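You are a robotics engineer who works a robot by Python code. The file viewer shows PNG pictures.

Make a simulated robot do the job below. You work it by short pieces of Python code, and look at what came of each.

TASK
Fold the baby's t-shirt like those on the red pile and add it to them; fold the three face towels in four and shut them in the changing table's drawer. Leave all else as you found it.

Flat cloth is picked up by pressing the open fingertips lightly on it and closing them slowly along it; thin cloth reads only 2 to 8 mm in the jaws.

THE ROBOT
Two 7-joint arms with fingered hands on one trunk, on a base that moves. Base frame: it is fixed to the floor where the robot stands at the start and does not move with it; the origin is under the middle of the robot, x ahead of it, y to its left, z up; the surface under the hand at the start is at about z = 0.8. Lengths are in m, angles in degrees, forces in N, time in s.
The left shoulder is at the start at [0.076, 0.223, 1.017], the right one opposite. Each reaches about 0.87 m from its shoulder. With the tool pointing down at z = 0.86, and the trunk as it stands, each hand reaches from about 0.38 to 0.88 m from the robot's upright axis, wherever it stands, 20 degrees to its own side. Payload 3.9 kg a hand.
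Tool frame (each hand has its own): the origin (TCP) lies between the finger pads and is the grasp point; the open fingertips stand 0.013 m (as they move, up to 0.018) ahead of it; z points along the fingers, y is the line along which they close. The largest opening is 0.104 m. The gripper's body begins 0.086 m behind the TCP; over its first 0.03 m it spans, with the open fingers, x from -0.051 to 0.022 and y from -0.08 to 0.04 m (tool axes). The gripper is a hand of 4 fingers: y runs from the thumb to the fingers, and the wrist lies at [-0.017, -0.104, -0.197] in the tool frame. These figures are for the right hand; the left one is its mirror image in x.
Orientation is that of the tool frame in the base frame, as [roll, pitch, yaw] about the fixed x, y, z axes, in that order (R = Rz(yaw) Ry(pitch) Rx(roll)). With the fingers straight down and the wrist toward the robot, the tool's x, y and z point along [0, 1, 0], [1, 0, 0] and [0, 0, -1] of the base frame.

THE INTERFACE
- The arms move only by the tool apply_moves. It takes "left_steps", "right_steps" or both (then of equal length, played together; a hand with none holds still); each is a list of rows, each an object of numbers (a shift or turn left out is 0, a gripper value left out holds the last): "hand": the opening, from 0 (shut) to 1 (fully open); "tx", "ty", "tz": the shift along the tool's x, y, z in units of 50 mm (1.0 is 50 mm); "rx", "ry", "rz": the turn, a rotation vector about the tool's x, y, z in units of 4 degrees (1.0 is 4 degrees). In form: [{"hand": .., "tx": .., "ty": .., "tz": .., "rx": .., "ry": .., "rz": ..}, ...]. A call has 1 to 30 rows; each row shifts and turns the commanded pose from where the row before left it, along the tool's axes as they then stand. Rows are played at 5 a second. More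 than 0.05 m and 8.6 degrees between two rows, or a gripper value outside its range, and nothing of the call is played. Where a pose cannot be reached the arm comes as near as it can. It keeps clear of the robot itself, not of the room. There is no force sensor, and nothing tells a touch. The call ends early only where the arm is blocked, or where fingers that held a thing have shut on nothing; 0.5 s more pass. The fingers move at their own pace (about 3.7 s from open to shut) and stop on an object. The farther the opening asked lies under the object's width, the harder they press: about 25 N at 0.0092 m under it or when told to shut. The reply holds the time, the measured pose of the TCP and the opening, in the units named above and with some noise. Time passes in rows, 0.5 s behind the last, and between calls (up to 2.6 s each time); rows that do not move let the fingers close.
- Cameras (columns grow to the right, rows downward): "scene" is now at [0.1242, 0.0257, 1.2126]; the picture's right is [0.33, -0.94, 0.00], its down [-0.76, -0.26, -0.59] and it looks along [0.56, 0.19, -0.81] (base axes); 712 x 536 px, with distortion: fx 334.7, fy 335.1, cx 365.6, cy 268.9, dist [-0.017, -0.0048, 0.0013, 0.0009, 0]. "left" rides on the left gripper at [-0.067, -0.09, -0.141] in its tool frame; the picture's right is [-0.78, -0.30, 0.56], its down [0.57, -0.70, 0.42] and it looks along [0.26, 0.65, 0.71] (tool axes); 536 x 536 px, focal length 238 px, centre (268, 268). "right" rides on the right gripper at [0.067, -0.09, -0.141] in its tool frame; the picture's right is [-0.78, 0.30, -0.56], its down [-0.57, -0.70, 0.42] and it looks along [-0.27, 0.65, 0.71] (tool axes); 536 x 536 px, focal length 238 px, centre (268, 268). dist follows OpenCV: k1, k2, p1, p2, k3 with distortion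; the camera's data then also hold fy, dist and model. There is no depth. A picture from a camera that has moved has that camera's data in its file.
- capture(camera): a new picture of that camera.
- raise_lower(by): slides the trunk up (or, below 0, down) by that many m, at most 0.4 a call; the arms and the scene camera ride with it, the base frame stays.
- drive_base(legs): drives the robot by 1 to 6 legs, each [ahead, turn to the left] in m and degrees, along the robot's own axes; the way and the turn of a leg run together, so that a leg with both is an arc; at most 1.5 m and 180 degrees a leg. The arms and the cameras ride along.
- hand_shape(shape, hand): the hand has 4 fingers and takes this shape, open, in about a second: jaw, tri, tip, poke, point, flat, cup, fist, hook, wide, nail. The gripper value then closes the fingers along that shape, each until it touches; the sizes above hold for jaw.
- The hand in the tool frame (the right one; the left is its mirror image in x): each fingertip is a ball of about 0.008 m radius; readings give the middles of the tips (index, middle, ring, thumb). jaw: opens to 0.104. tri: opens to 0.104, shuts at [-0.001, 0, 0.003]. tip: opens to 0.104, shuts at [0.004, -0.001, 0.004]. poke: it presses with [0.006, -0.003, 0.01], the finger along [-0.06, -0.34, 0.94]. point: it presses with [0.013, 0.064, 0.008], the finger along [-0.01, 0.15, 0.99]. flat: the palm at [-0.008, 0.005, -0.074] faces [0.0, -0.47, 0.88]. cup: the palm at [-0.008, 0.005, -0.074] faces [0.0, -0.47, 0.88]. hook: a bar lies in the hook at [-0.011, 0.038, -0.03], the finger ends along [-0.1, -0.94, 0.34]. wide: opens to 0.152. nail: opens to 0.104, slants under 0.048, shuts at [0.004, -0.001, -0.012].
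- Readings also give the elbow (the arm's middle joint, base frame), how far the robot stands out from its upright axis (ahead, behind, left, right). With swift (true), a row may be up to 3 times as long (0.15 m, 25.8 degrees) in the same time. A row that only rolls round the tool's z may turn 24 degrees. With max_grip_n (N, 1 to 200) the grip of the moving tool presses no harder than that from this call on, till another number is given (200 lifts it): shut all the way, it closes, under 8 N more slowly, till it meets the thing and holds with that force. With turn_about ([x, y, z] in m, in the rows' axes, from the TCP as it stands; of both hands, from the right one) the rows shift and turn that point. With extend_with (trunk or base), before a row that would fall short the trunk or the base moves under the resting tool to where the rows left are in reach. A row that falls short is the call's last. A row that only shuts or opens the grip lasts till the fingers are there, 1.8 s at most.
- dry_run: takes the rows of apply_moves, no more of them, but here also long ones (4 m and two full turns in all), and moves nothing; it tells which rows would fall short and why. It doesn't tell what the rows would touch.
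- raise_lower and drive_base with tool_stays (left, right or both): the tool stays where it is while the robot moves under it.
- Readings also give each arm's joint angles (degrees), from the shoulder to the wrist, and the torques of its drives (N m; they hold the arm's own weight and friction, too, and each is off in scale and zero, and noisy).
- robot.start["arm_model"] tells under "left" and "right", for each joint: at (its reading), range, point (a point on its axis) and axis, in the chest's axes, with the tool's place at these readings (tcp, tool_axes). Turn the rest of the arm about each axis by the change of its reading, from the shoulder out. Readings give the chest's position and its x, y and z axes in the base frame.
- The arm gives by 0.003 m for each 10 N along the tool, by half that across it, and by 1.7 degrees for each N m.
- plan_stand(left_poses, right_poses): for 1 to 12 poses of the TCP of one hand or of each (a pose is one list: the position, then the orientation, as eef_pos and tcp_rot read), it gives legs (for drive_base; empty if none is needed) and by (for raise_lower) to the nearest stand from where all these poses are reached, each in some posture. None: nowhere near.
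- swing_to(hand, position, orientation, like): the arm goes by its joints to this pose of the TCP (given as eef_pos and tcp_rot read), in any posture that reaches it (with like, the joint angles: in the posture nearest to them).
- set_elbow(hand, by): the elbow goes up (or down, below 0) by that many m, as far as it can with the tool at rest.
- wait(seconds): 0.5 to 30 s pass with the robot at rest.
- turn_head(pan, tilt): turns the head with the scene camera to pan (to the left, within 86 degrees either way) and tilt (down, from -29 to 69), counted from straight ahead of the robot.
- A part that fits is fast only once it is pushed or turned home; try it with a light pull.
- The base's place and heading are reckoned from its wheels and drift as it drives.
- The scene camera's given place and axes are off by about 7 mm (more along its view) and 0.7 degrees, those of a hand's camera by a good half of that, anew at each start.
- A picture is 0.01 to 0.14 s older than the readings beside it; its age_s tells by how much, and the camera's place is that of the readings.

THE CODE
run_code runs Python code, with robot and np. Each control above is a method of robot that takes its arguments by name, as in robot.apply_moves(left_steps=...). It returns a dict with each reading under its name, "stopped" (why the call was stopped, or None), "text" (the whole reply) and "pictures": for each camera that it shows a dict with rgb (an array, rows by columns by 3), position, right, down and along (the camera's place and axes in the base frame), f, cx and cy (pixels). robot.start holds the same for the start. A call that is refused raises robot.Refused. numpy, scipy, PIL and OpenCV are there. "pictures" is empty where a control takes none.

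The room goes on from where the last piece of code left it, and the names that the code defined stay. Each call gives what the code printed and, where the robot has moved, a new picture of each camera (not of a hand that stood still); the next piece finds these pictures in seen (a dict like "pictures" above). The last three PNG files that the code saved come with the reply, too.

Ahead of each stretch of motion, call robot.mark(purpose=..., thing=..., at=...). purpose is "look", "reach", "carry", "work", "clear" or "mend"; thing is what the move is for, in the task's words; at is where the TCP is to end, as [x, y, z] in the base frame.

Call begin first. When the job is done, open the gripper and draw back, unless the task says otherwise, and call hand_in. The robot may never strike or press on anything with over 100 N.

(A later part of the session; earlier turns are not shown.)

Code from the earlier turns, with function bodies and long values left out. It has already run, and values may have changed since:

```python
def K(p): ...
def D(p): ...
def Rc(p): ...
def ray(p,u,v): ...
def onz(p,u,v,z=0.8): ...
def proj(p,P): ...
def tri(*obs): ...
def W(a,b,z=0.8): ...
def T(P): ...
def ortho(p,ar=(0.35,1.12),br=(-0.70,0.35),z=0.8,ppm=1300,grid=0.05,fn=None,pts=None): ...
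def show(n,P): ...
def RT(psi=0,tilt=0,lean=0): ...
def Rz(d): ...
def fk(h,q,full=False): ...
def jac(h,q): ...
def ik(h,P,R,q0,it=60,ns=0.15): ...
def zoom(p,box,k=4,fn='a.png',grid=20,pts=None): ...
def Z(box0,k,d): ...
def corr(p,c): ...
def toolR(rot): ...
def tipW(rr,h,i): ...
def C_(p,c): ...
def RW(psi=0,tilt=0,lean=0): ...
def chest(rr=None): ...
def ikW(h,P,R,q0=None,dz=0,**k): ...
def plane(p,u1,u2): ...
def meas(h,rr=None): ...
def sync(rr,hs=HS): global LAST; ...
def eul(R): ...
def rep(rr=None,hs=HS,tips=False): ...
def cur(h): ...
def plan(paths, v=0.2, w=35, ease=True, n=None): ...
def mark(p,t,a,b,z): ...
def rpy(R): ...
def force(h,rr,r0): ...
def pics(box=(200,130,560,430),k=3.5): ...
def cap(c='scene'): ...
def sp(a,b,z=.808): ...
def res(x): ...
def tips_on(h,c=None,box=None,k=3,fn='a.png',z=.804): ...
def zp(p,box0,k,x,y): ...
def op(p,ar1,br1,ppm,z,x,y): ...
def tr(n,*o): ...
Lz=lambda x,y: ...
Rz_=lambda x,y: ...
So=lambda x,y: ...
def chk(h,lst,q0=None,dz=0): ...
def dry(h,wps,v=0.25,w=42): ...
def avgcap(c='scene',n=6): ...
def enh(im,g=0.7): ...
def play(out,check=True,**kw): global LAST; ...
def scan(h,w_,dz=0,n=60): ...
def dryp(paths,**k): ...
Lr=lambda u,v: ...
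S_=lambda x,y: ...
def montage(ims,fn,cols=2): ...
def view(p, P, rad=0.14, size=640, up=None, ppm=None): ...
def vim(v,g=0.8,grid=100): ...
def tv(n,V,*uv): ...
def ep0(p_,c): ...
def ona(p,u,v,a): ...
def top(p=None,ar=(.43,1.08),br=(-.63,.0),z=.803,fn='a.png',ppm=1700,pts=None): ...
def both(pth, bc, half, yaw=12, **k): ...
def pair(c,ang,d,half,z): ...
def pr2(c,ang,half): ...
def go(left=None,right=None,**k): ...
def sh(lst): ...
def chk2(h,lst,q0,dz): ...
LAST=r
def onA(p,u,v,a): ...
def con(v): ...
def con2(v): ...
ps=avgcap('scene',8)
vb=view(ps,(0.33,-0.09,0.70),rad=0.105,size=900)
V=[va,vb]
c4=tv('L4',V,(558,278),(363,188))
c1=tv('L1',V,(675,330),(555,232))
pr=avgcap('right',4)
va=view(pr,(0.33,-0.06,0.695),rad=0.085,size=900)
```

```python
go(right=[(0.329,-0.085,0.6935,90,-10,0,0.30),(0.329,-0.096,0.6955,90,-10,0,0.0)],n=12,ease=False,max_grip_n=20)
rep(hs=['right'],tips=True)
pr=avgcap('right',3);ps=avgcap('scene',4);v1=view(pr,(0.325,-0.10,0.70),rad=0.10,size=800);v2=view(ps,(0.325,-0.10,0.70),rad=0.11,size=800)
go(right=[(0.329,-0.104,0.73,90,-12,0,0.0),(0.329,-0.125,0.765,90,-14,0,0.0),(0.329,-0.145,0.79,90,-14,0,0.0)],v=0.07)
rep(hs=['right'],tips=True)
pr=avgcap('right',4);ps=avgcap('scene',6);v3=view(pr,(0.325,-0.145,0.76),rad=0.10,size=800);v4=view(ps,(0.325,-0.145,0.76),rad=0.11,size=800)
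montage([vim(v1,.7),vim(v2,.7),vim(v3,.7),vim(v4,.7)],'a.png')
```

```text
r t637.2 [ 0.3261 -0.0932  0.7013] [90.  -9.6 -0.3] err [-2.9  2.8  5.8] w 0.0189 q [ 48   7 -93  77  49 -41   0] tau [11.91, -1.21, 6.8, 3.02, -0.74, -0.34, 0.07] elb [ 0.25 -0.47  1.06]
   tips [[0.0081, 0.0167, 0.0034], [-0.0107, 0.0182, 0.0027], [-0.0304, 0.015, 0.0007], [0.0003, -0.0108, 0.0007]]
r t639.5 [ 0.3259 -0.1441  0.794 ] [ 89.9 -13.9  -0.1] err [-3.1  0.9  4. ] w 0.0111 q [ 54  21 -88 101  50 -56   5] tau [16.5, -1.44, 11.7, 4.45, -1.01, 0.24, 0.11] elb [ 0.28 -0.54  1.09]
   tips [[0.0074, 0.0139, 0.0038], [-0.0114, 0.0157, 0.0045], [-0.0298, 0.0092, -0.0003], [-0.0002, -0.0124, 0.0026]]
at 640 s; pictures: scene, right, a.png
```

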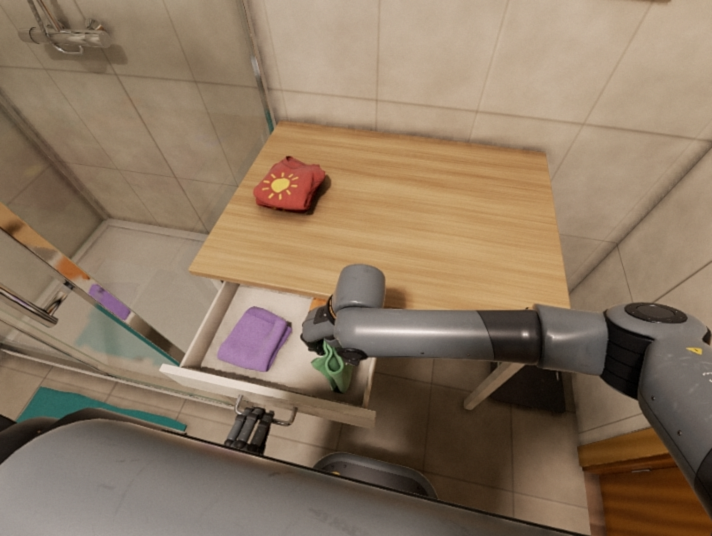

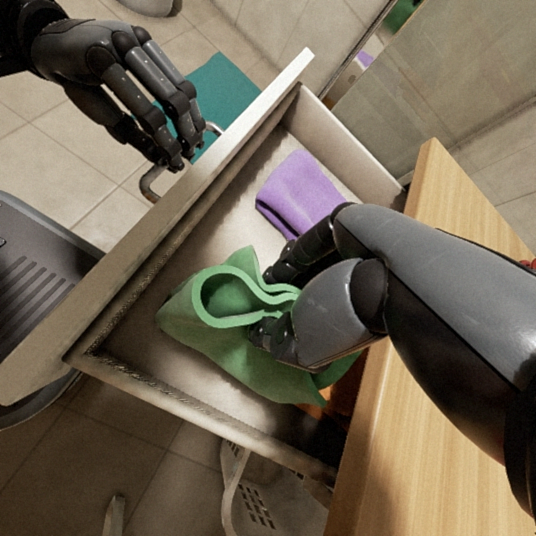

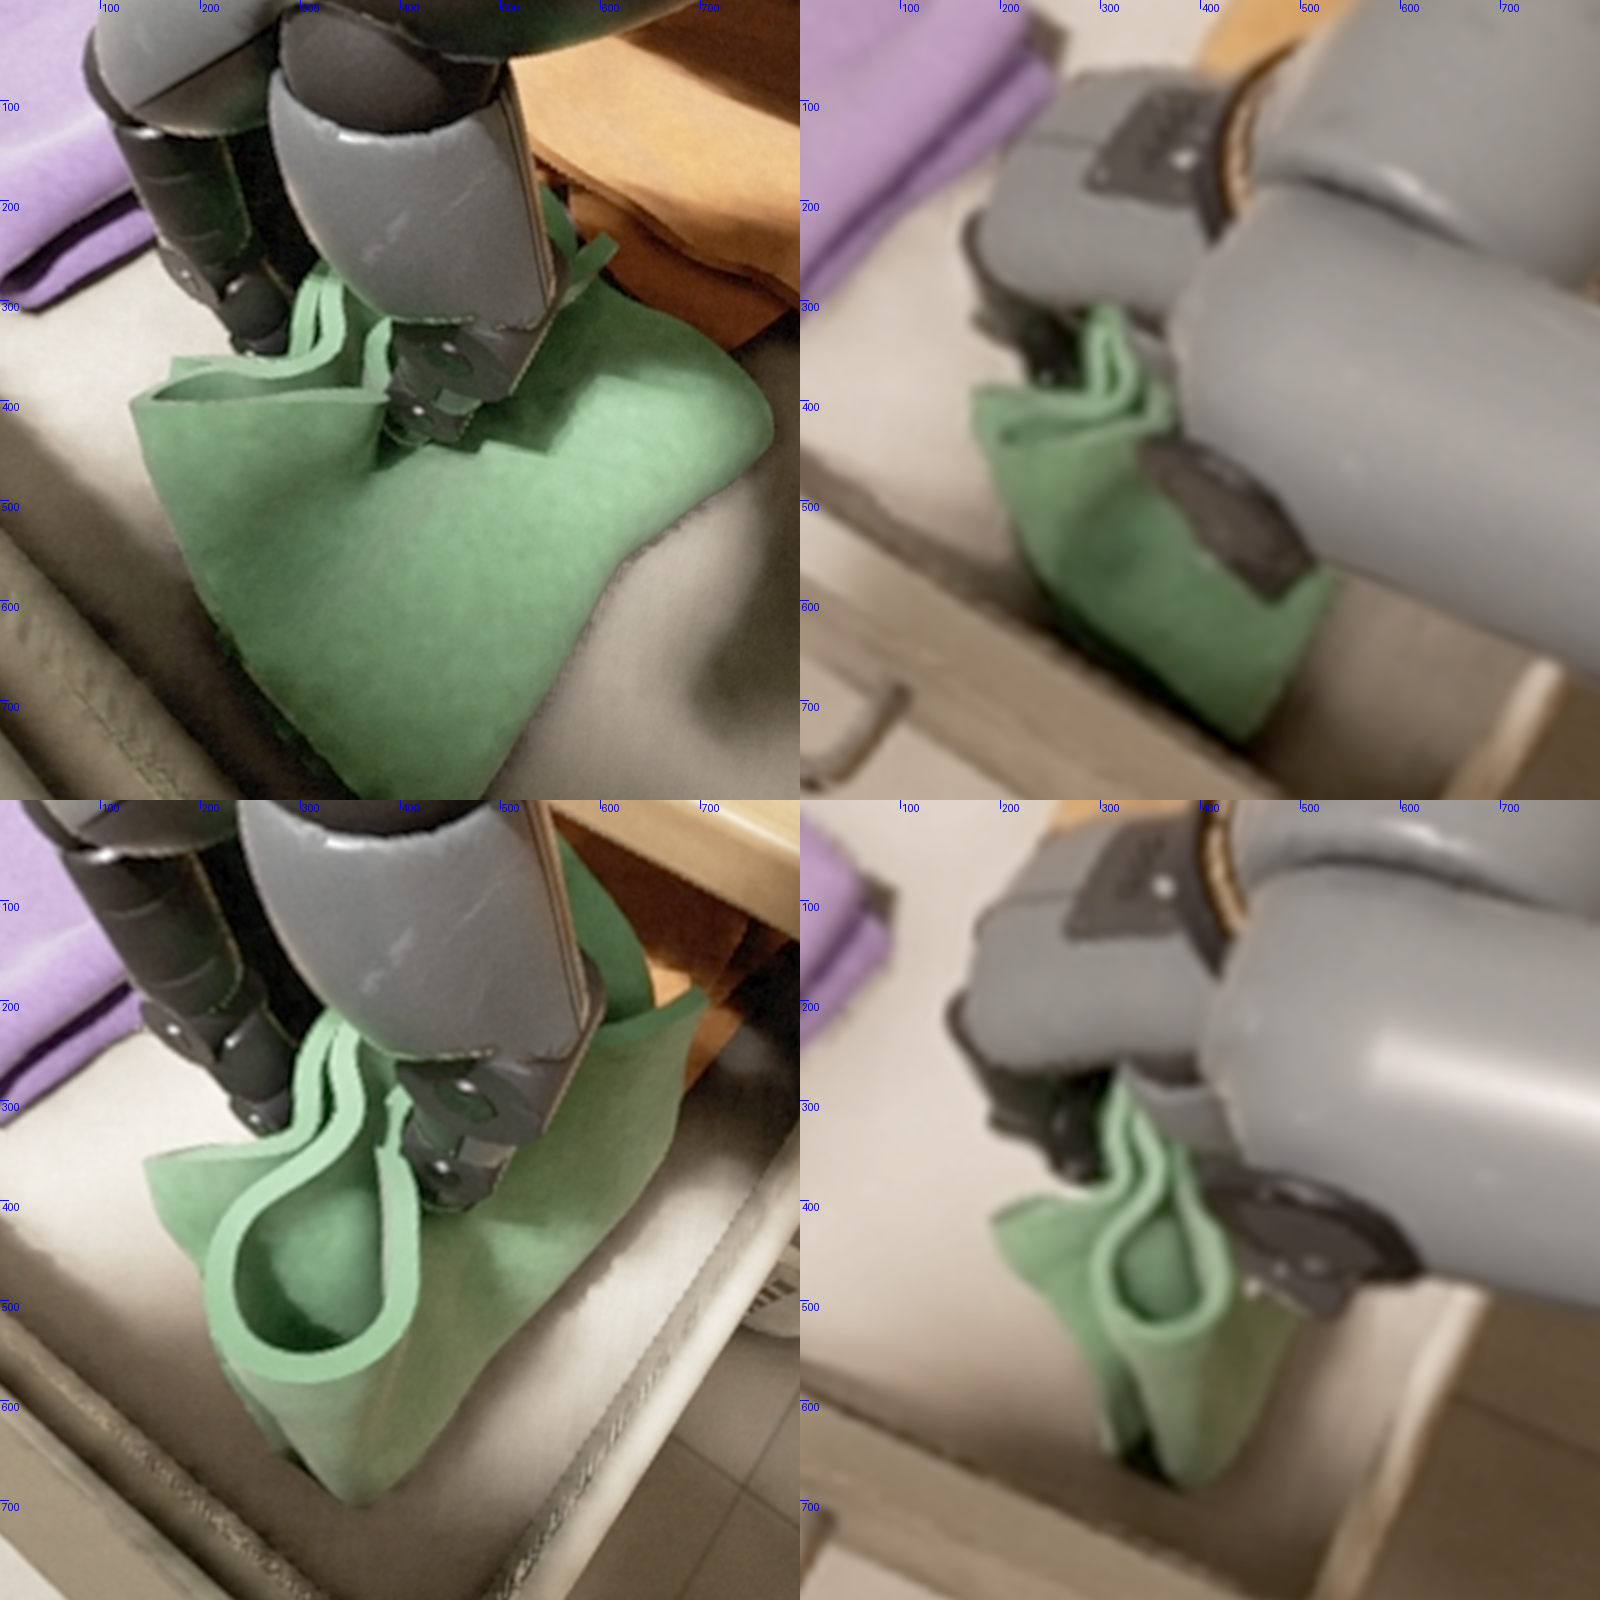

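```python
mark('mend','green face towel',0.329,-0.09,0.706)
path=[(0.329,-0.146,0.775,90,-20,-2,0.0),(0.329,-0.132,0.752,90,-28,-3,0.0),(0.329,-0.11,0.727,90,-35,-4,0.0),(0.329,-0.09,0.706,90,-38,-4,0.0)]
d=dryp({'right':path},v=0.06,w=20)
if 'every row is in reach' in d['text']:
    go(right=path,v=0.06,w=20)
    rep(hs=['right'],tips=True)
    pr=avgcap('right',4);ps=avgcap('scene',6);v3=view(pr,(0.325,-0.11,0.70),rad=0.10,size=800);v4=view(ps,(0.325,-0.11,0.70),rad=0.11,size=800)
    montage([vim(v3,.7),vim(v4,.7)],'a.png')
```

```text
11 right hand would fall short: row 11 (row 11: the arm would meet the robot's body; short by 0.005 m and 0.0 degrees; the last pose is in reach with the trunk moved by -0.05 m; with extend_with the robot looks for a place from which
at 640 s; pictures: scene
```

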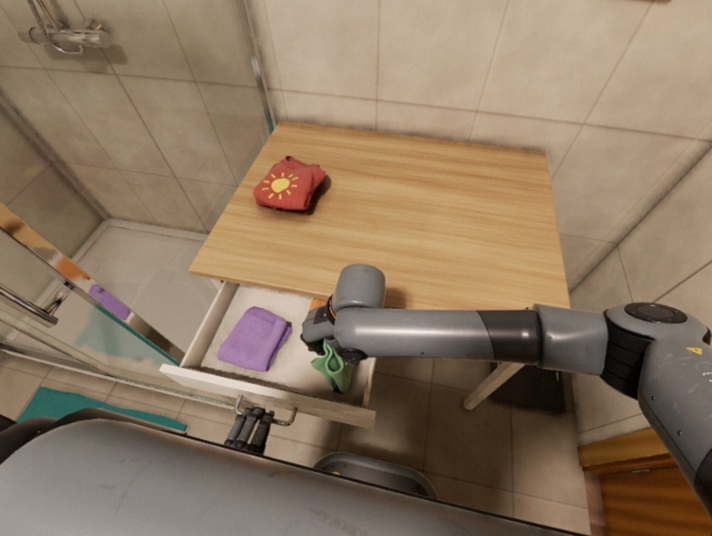

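```python
path=[(0.329,-0.147,0.775,90,-19,-1,0.0),(0.329,-0.135,0.752,90,-26,-2,0.0),(0.329,-0.115,0.727,90,-31,-2,0.0),(0.329,-0.095,0.706,90,-32,-2,0.0)]
d=dryp({'right':path},v=0.06,w=20)
if 'every row is in reach' in d['text']:
    go(right=path,v=0.06,w=20)
    rep(hs=['right'],tips=True)
    pr=avgcap('right',4);ps=avgcap('scene',6);v3=view(pr,(0.325,-0.11,0.70),rad=0.10,size=800);v4=view(ps,(0.325,-0.11,0.70),rad=0.11,size=800)
    montage([vim(v3,.7),vim(v4,.7)],'a.png')
```

```text
10 every row is in reach
r t642.7 [ 0.3264 -0.094   0.7094] [ 90.  -31.7  -2.4] err [-2.6  1.   3.4] w 0.0096 q [ 55  -9 -96  61  55 -62   0] tau [14.36, -3.82, 9.09, 3.65, -1.16, 0.06, 0.19] elb [ 0.25 -0.39  1.08]
   tips [[0.0079, 0.0131, 0.0041], [-0.0108, 0.0144, 0.0036], [-0.0295, 0.0104, 0.0009], [0.0002, -0.0125, 0.0034]]
at 643 s; pictures: scene, right, a.png
```

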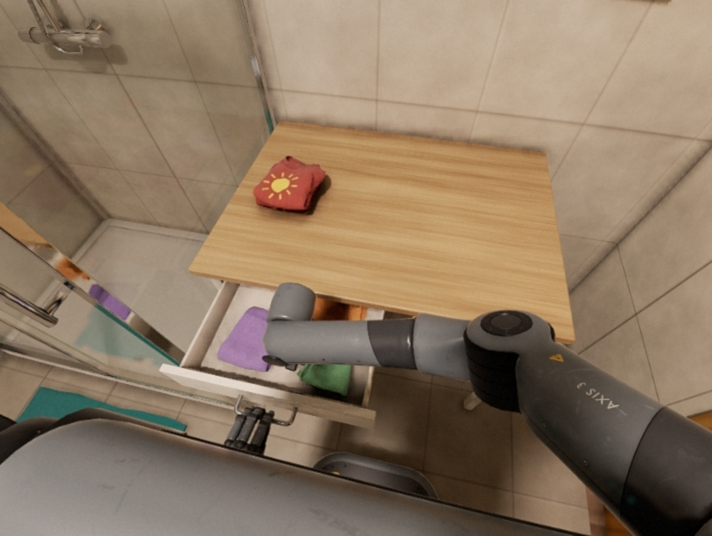

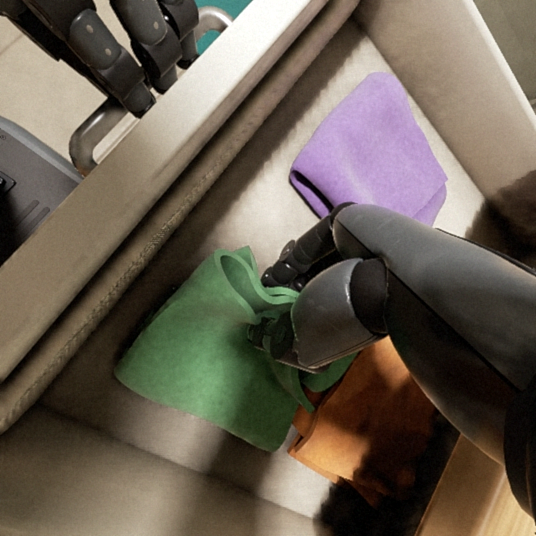

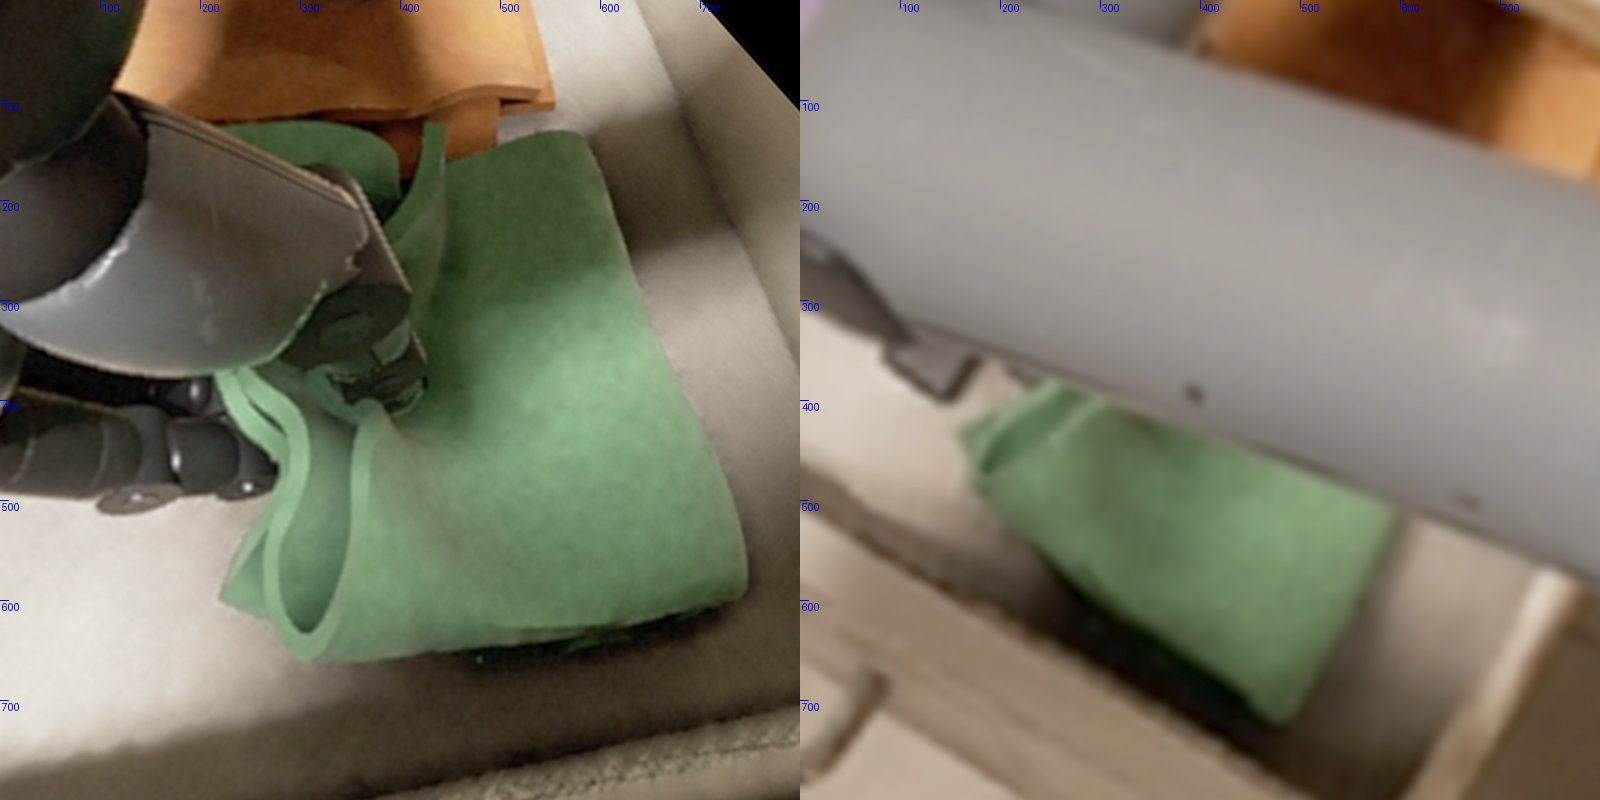

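```python
p1=[(0.329,-0.088,0.7045,90,-26,-2,0.2),(0.329,-0.066,0.704,90,-13,-1,0.66)]
go(right=p1,n=11,ease=False)
rep(hs=['right'],tips=True)
pr=avgcap('right',4);v3=view(pr,(0.325,-0.08,0.70),rad=0.10,size=900)
montage([vim(v3,.7),vim(con2(v3),1)],'a.png')
```

```text
r t645.6 [ 0.3263 -0.0657  0.7075] [ 89.9 -12.8  -1.4] err [-2.7  0.3  3.5] w 0.0663 q [ 51   0 -94  71  50 -44   1] tau [14.28, -4.38, 9.78, 4.36, -1.04, 0.35, 0.16] elb [ 0.25 -0.44  1.06]
   tips [[0.0112, 0.0413, 0.0031], [-0.0109, 0.0416, 0.0038], [-0.0333, 0.0422, 0.0011], [0.0004, -0.041, 0.0029]]
at 646 s; pictures: scene, right, a.png
```

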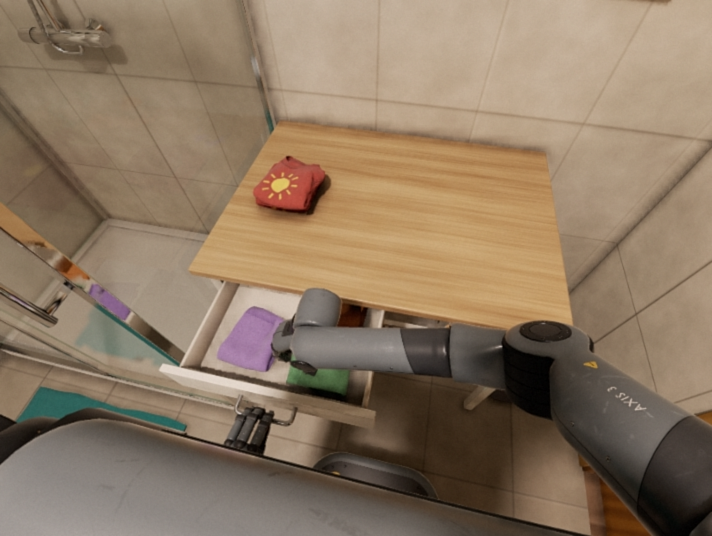

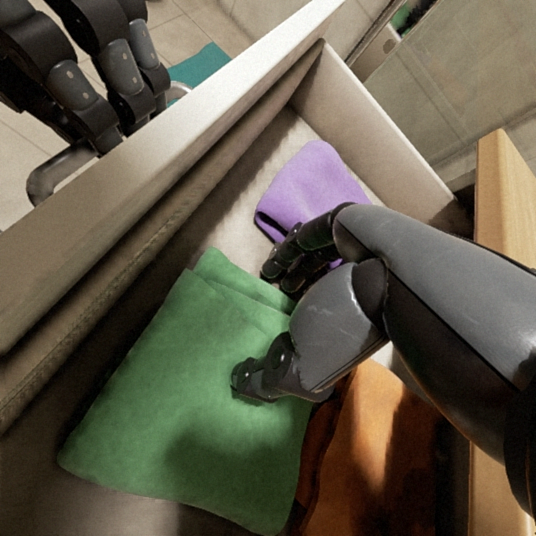

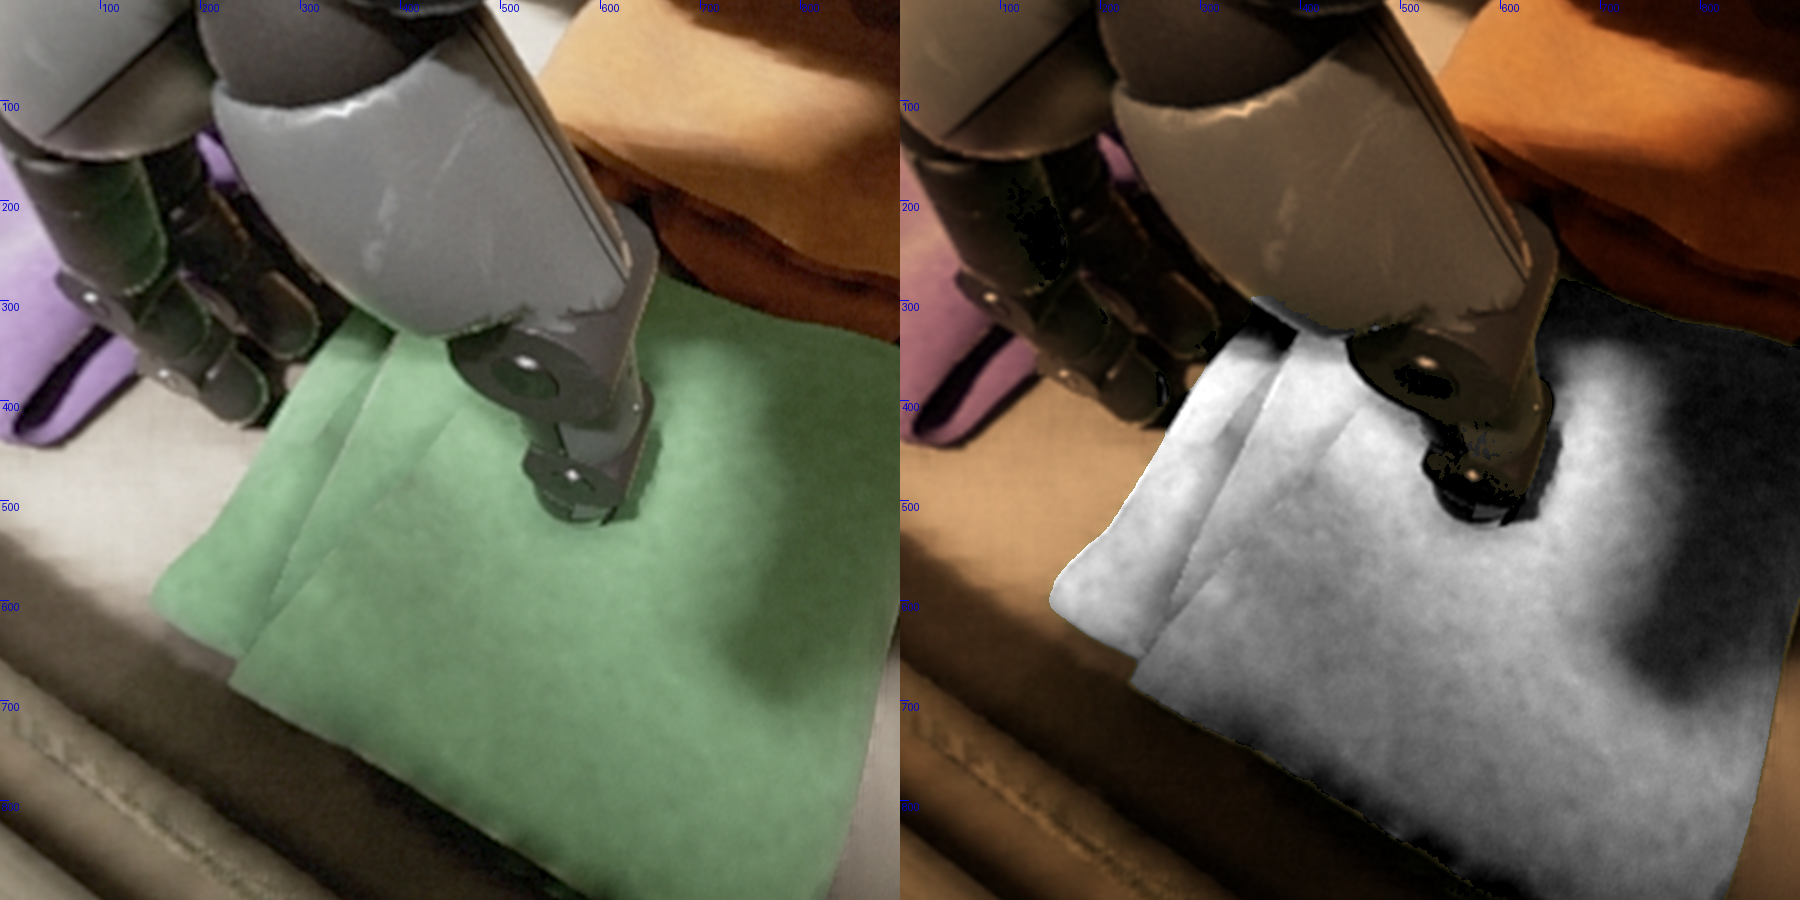

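```python
mark('clear','green face towel',0.335,-0.20,0.84)
go(right=[(0.329,-0.066,0.74,90,-8,0,0.64),(0.332,-0.12,0.795,86,2,0,0.56),(0.335,-0.20,0.84,80,8,0,0.5)],v=0.14)
rep(hs=['right'])
ps=avgcap('scene',10);pr=avgcap('right',10)
va=view(pr,(0.33,-0.09,0.70),rad=0.105,size=900);vb=view(ps,(0.33,-0.09,0.70),rad=0.105,size=900)
montage([vim(va,.6),vim(vb,.7),vim(con2(va),1),vim(con2(vb),1)],'a.png')
montage([enh(ortho(pr,ar=(.22,.5),br=(-.24,.2),z=.695,ppm=2400),.7),enh(ortho(ps,ar=(.22,.5),br=(-.24,.2),z=.695,ppm=2400),.7)],'b.png',cols=1)
```

```text
r t647.8 [ 0.3311 -0.1996  0.8433] [80.3  8.1 -0.3] err [-3.9  0.4  3.3] w 0.0525 q [ 40  45 -81 121  37 -35  10] tau [13.76, 0.55, 10.34, 5.64, -1.08, 0.56, 0.14] elb [ 0.22 -0.66  1.09]
at 648 s; pictures: scene, right, a.png, b.png
```

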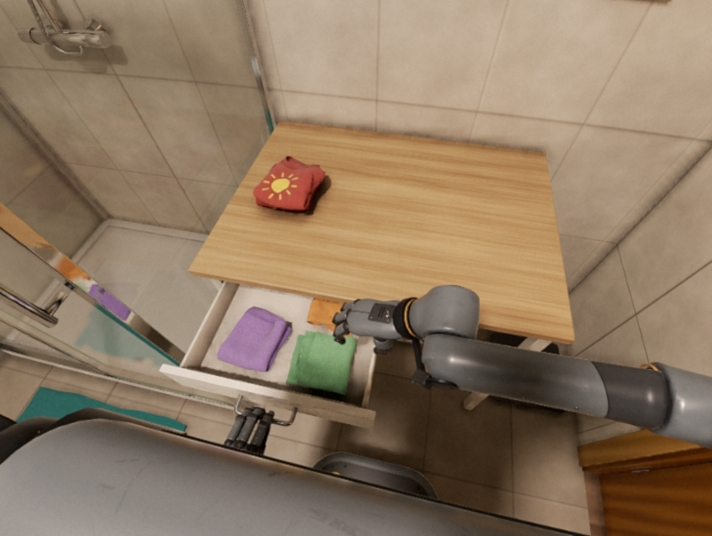

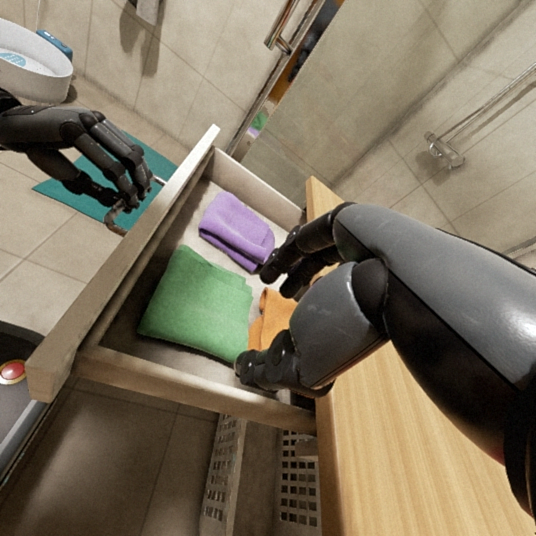

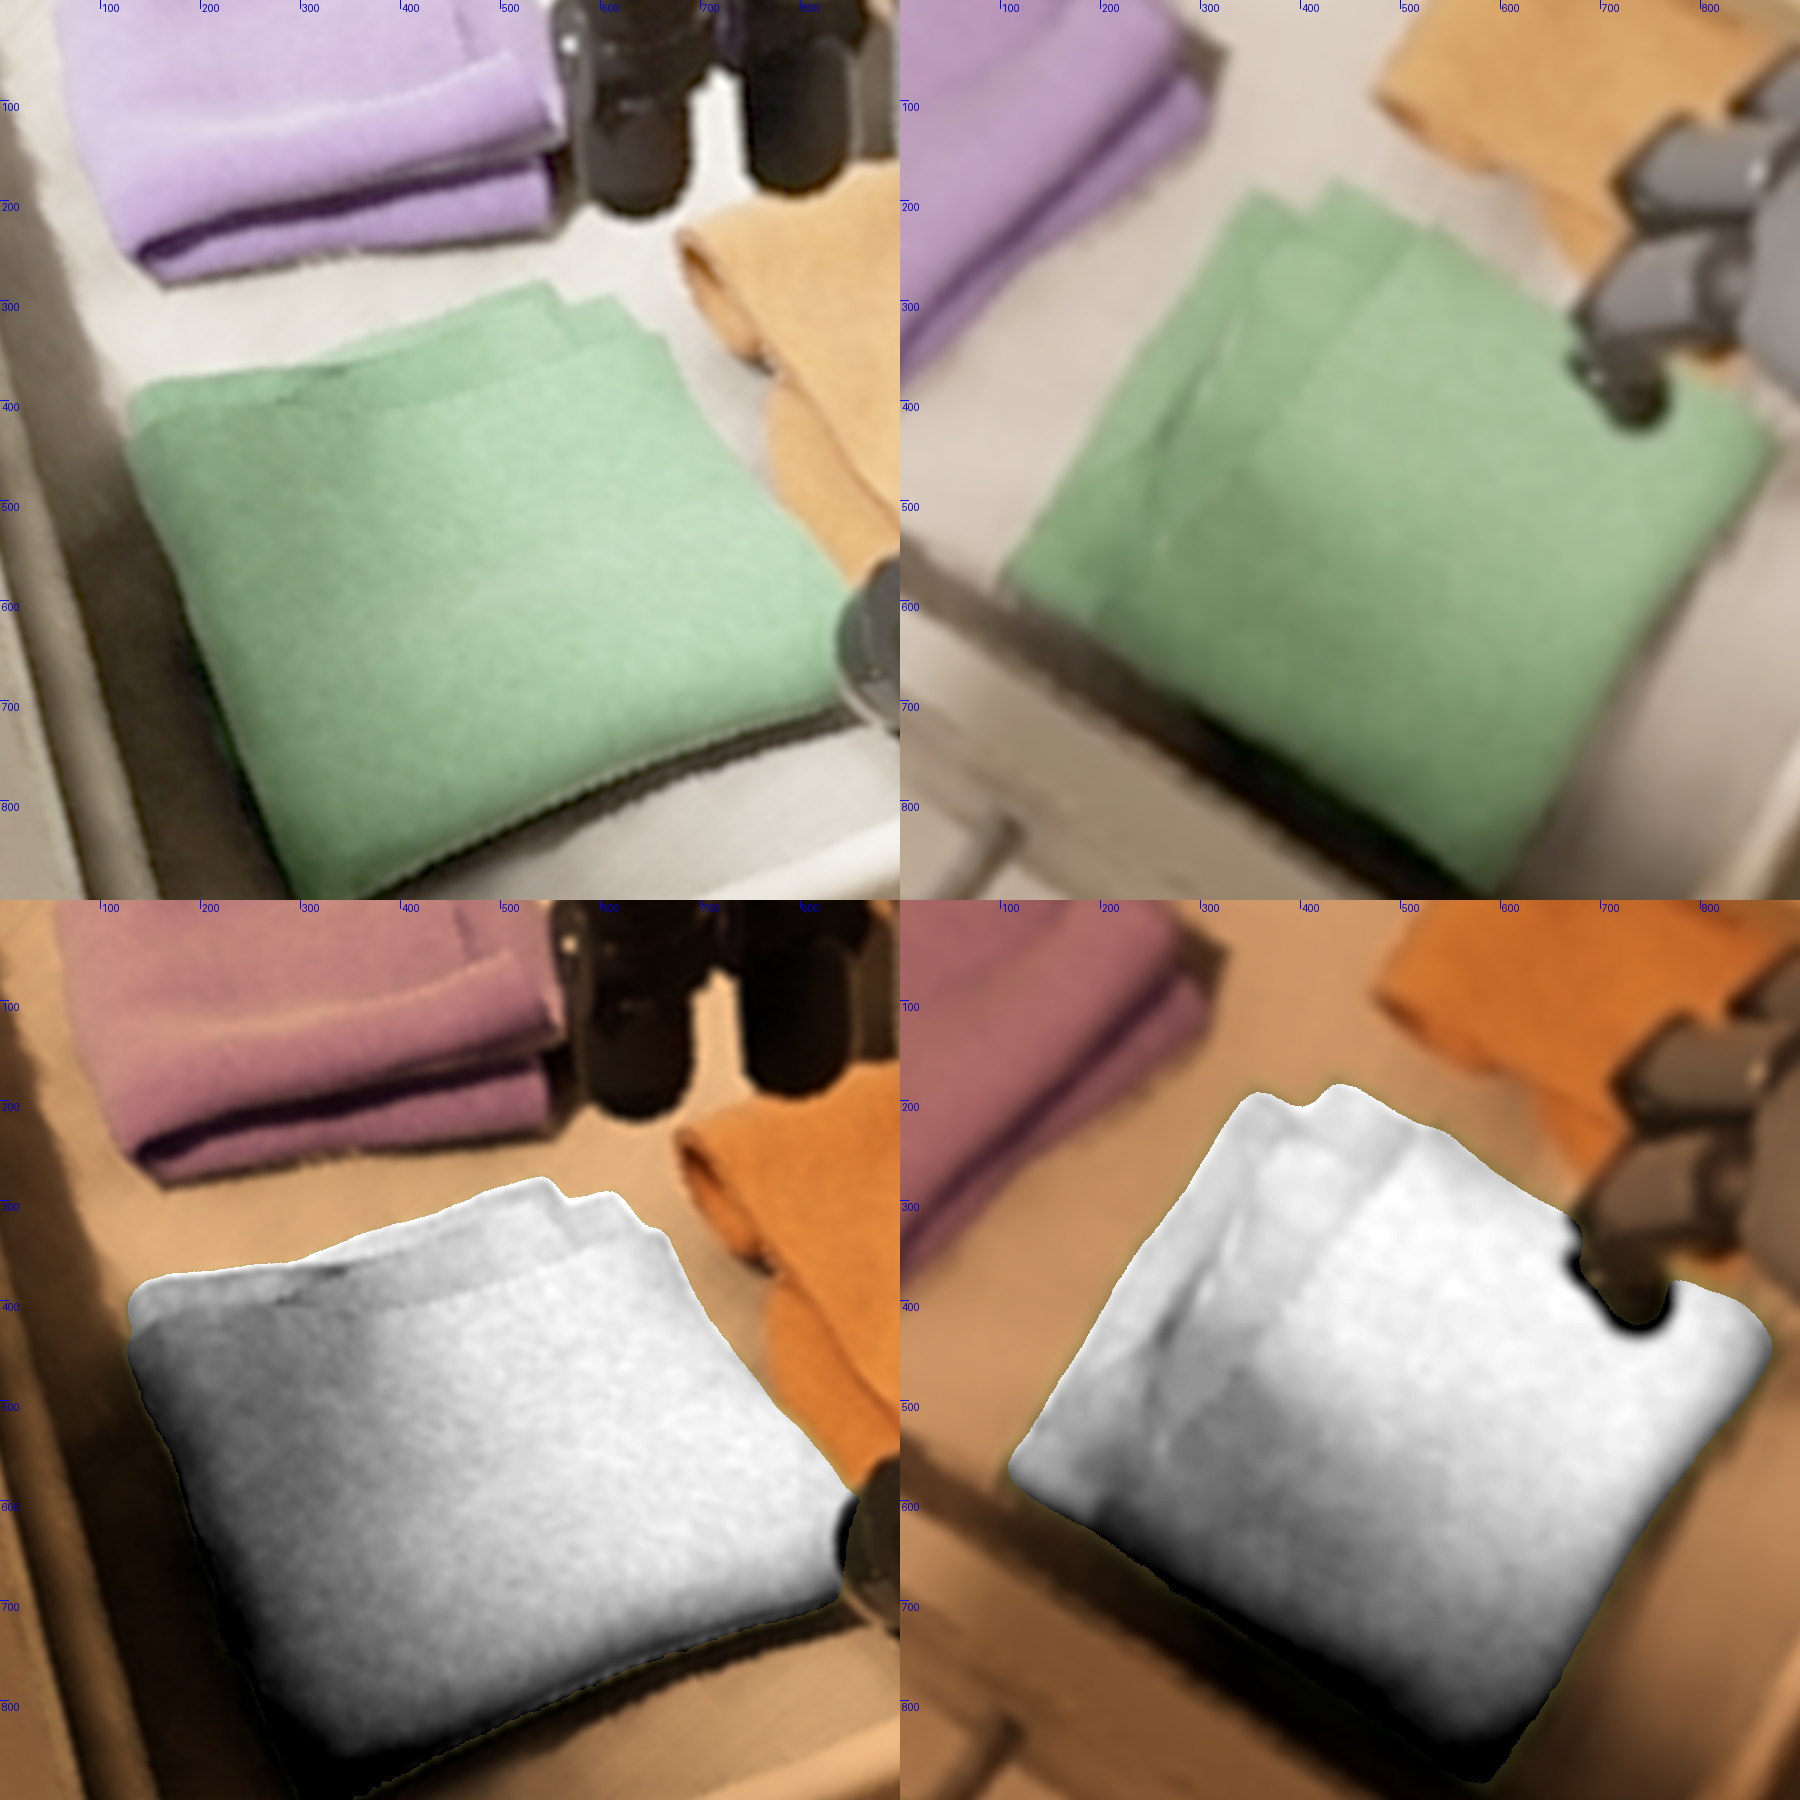

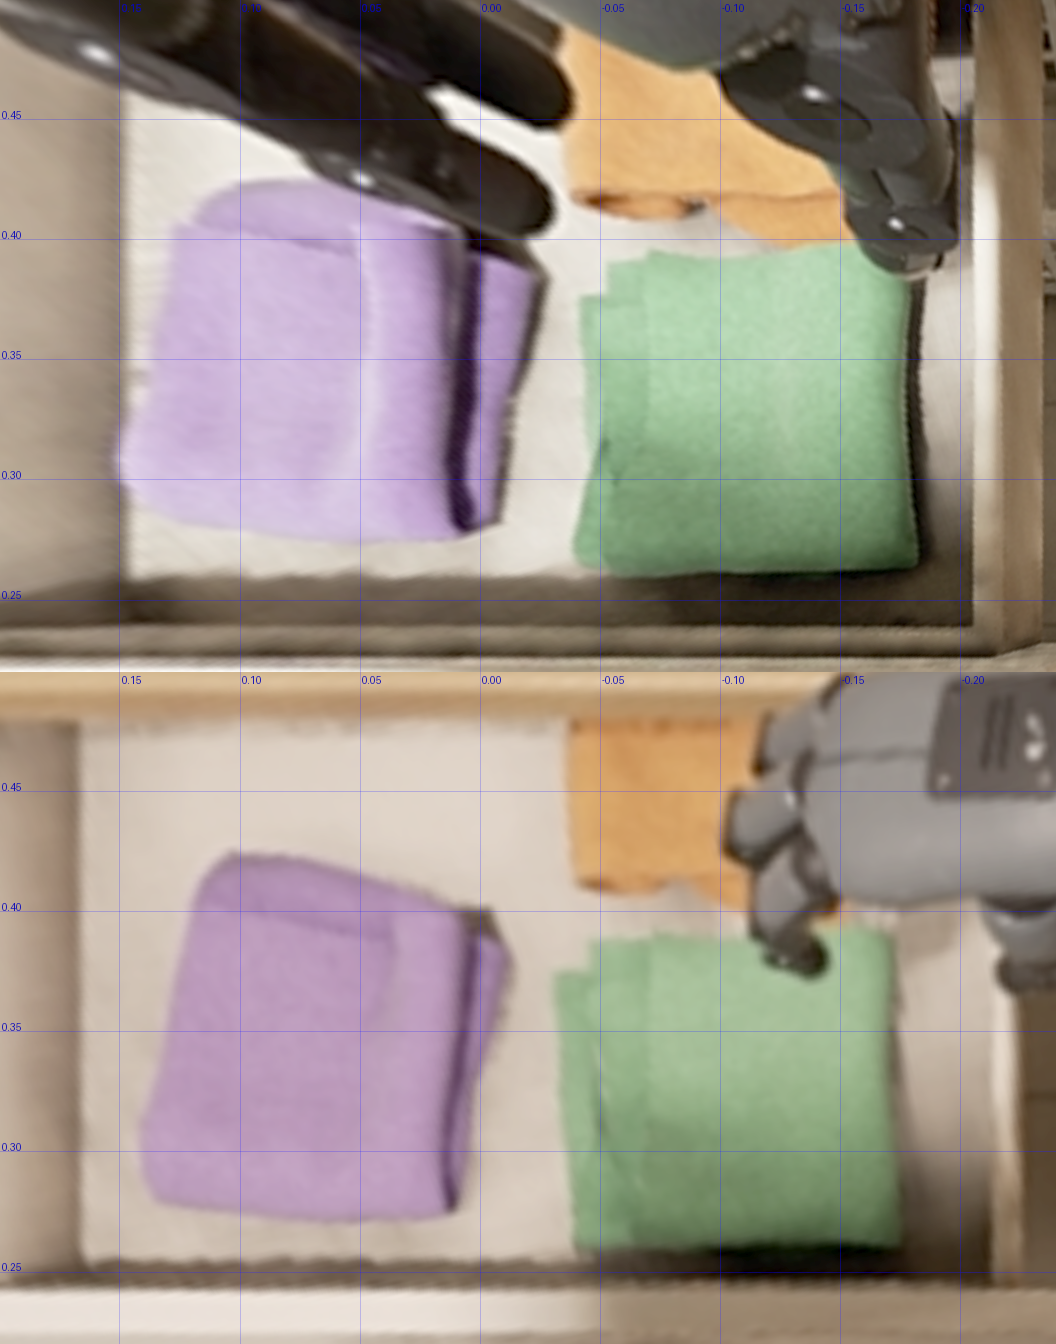

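```python
V=[va,vb]
c4=tv('L4',V,(545,281),(350,187));c1=tv('L1',V,(663,334),(532,222));c3=tv('L3',V,(613,296),(435,180));c2=tv('L2',V,(540,298),(362,240));n1=tv('topNL',V,(127,445),(205,612));n2=tv('lowNL',V,(130,395),(103,570))
print(np.linalg.norm((c1-c4)[:2]),np.linalg.norm(c1-c4))
v5=view(pr,(0.36,0.06,0.70),rad=0.10,size=900);v6=view(ps,(0.35,0.06,0.70),rad=0.10,size=900)
montage([vim(v5,.9),vim(v6,.9)],'a.png')
```

```text
L4 [ 0.3836 -0.0242  0.6748] [0.0016 0.0016]
L1 [ 0.3929 -0.0724  0.6964] [0.002 0.002]
L3 [ 0.3948 -0.0425  0.6815] [0.002 0.002]
L2 [ 0.3731 -0.0374  0.6829] [0.0042 0.0042]
topNL [ 0.2612 -0.0698  0.7117] [0.0014 0.0014]
lowNL [ 0.2639 -0.0379  0.6909] [0.0016 0.0016]
0.049068230938070896 0.05364411498722532
at 648 s; pictures: a.png
```

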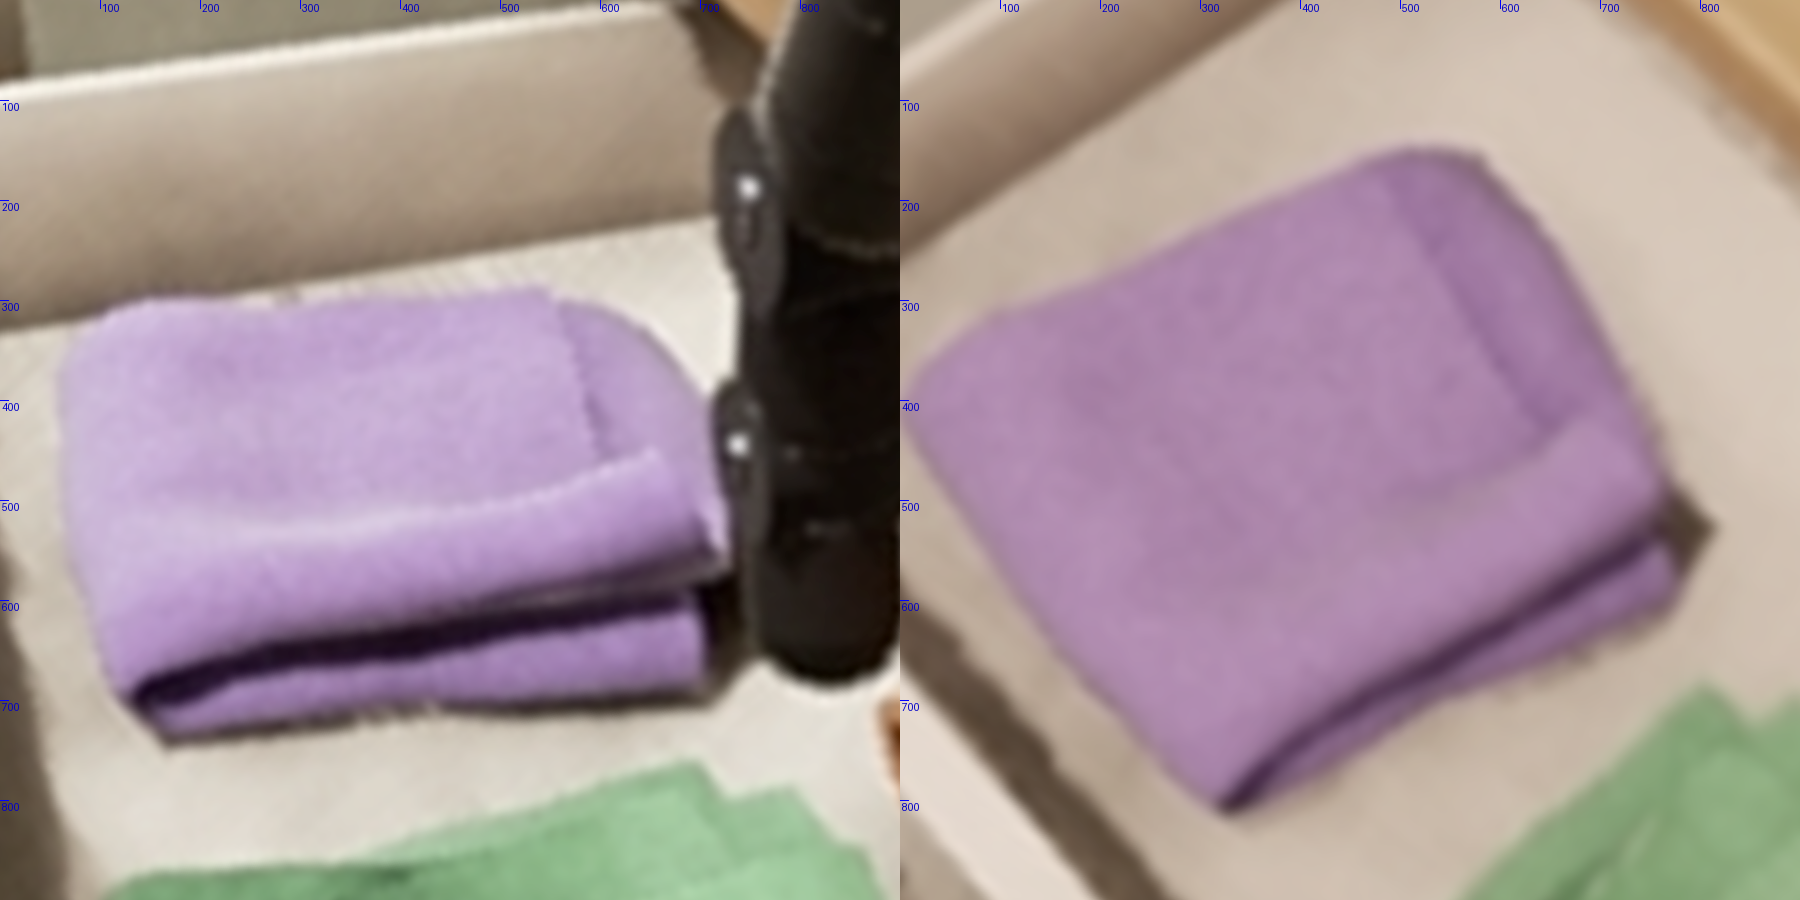

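```python
mark('mend','green face towel',0.329,-0.105,0.705)
go(right=[(0.33,-0.112,0.795,87,-3,0,0.6),(0.329,-0.067,0.742,90,-8,0,0.64),(0.329,-0.066,0.6945,90,-8,0,0.64)],v=0.13)
rep(hs=['right'])
go(right=[(0.329,-0.083,0.6935,90,-10,0,0.32),(0.329,-0.094,0.698,90,-3,0,0.0)],n=12,ease=False,max_grip_n=20)
rep(hs=['right'],tips=True)
pr=avgcap('right',3);ps=avgcap('scene',3);v1=view(pr,(0.325,-0.10,0.70),rad=0.10,size=800);v2=view(ps,(0.325,-0.10,0.70),rad=0.11,size=800)
go(right=[(0.329,-0.096,0.745,90,0,0,0.0),(0.329,-0.085,0.79,90,10,0,0.0),(0.329,-0.058,0.795,90,26,0,0.0)],v=0.08,w=25)
rep(hs=['right'],tips=True)
pr=avgcap('right',4);ps=avgcap('scene',6);v3=view(pr,(0.325,-0.045,0.76),rad=0.10,size=800);v4=view(ps,(0.325,-0.045,0.76),rad=0.11,size=800)
montage([vim(v1,.7),vim(v2,.7),vim(v3,.7),vim(v4,.7)],'a.png')
```

```text
r t650.3 [ 0.3256 -0.0646  0.7   ] [90.1 -7.8 -0.3] err [-3.4  1.4  5.5] w 0.0654 q [ 48   2 -93  71  50 -39  -2] tau [12.17, -3.42, 7.84, 3.98, -0.86, 0.27, 0.2] elb [ 0.25 -0.45  1.06]
r t653.2 [ 0.3257 -0.0921  0.7025] [90.  -2.8 -0.3] err [-3.3  1.9  4.5] w 0.0192 q [ 46  11 -93  80  48 -34  -2] tau [12.31, -1.37, 7.96, 4.34, -0.62, 0.12, 0.05] elb [ 0.25 -0.49  1.05]
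   tips [[0.0076, 0.0174, 0.0039], [-0.0109, 0.0174, 0.0033], [-0.0309, 0.0153, 0.0007], [0.0005, -0.0101, 0.0008]]
r t655.8 [ 0.3251 -0.0574  0.7984] [90.1 25.9 -0.2] err [-3.9  0.6  3.4] w 0.015 q [ 44  22 -89  94  54 -10 -10] tau [15.01, -2.32, 10.9, 5.79, -0.98, 0.98, 0.17] elb [ 0.25 -0.55  1.06]
   tips [[0.0077, 0.0182, 0.0033], [-0.0105, 0.0182, 0.0043], [-0.0297, 0.0117, 0.0013], [0.0007, -0.008, 0.0009]]
at 657 s; pictures: scene, right, a.png
```

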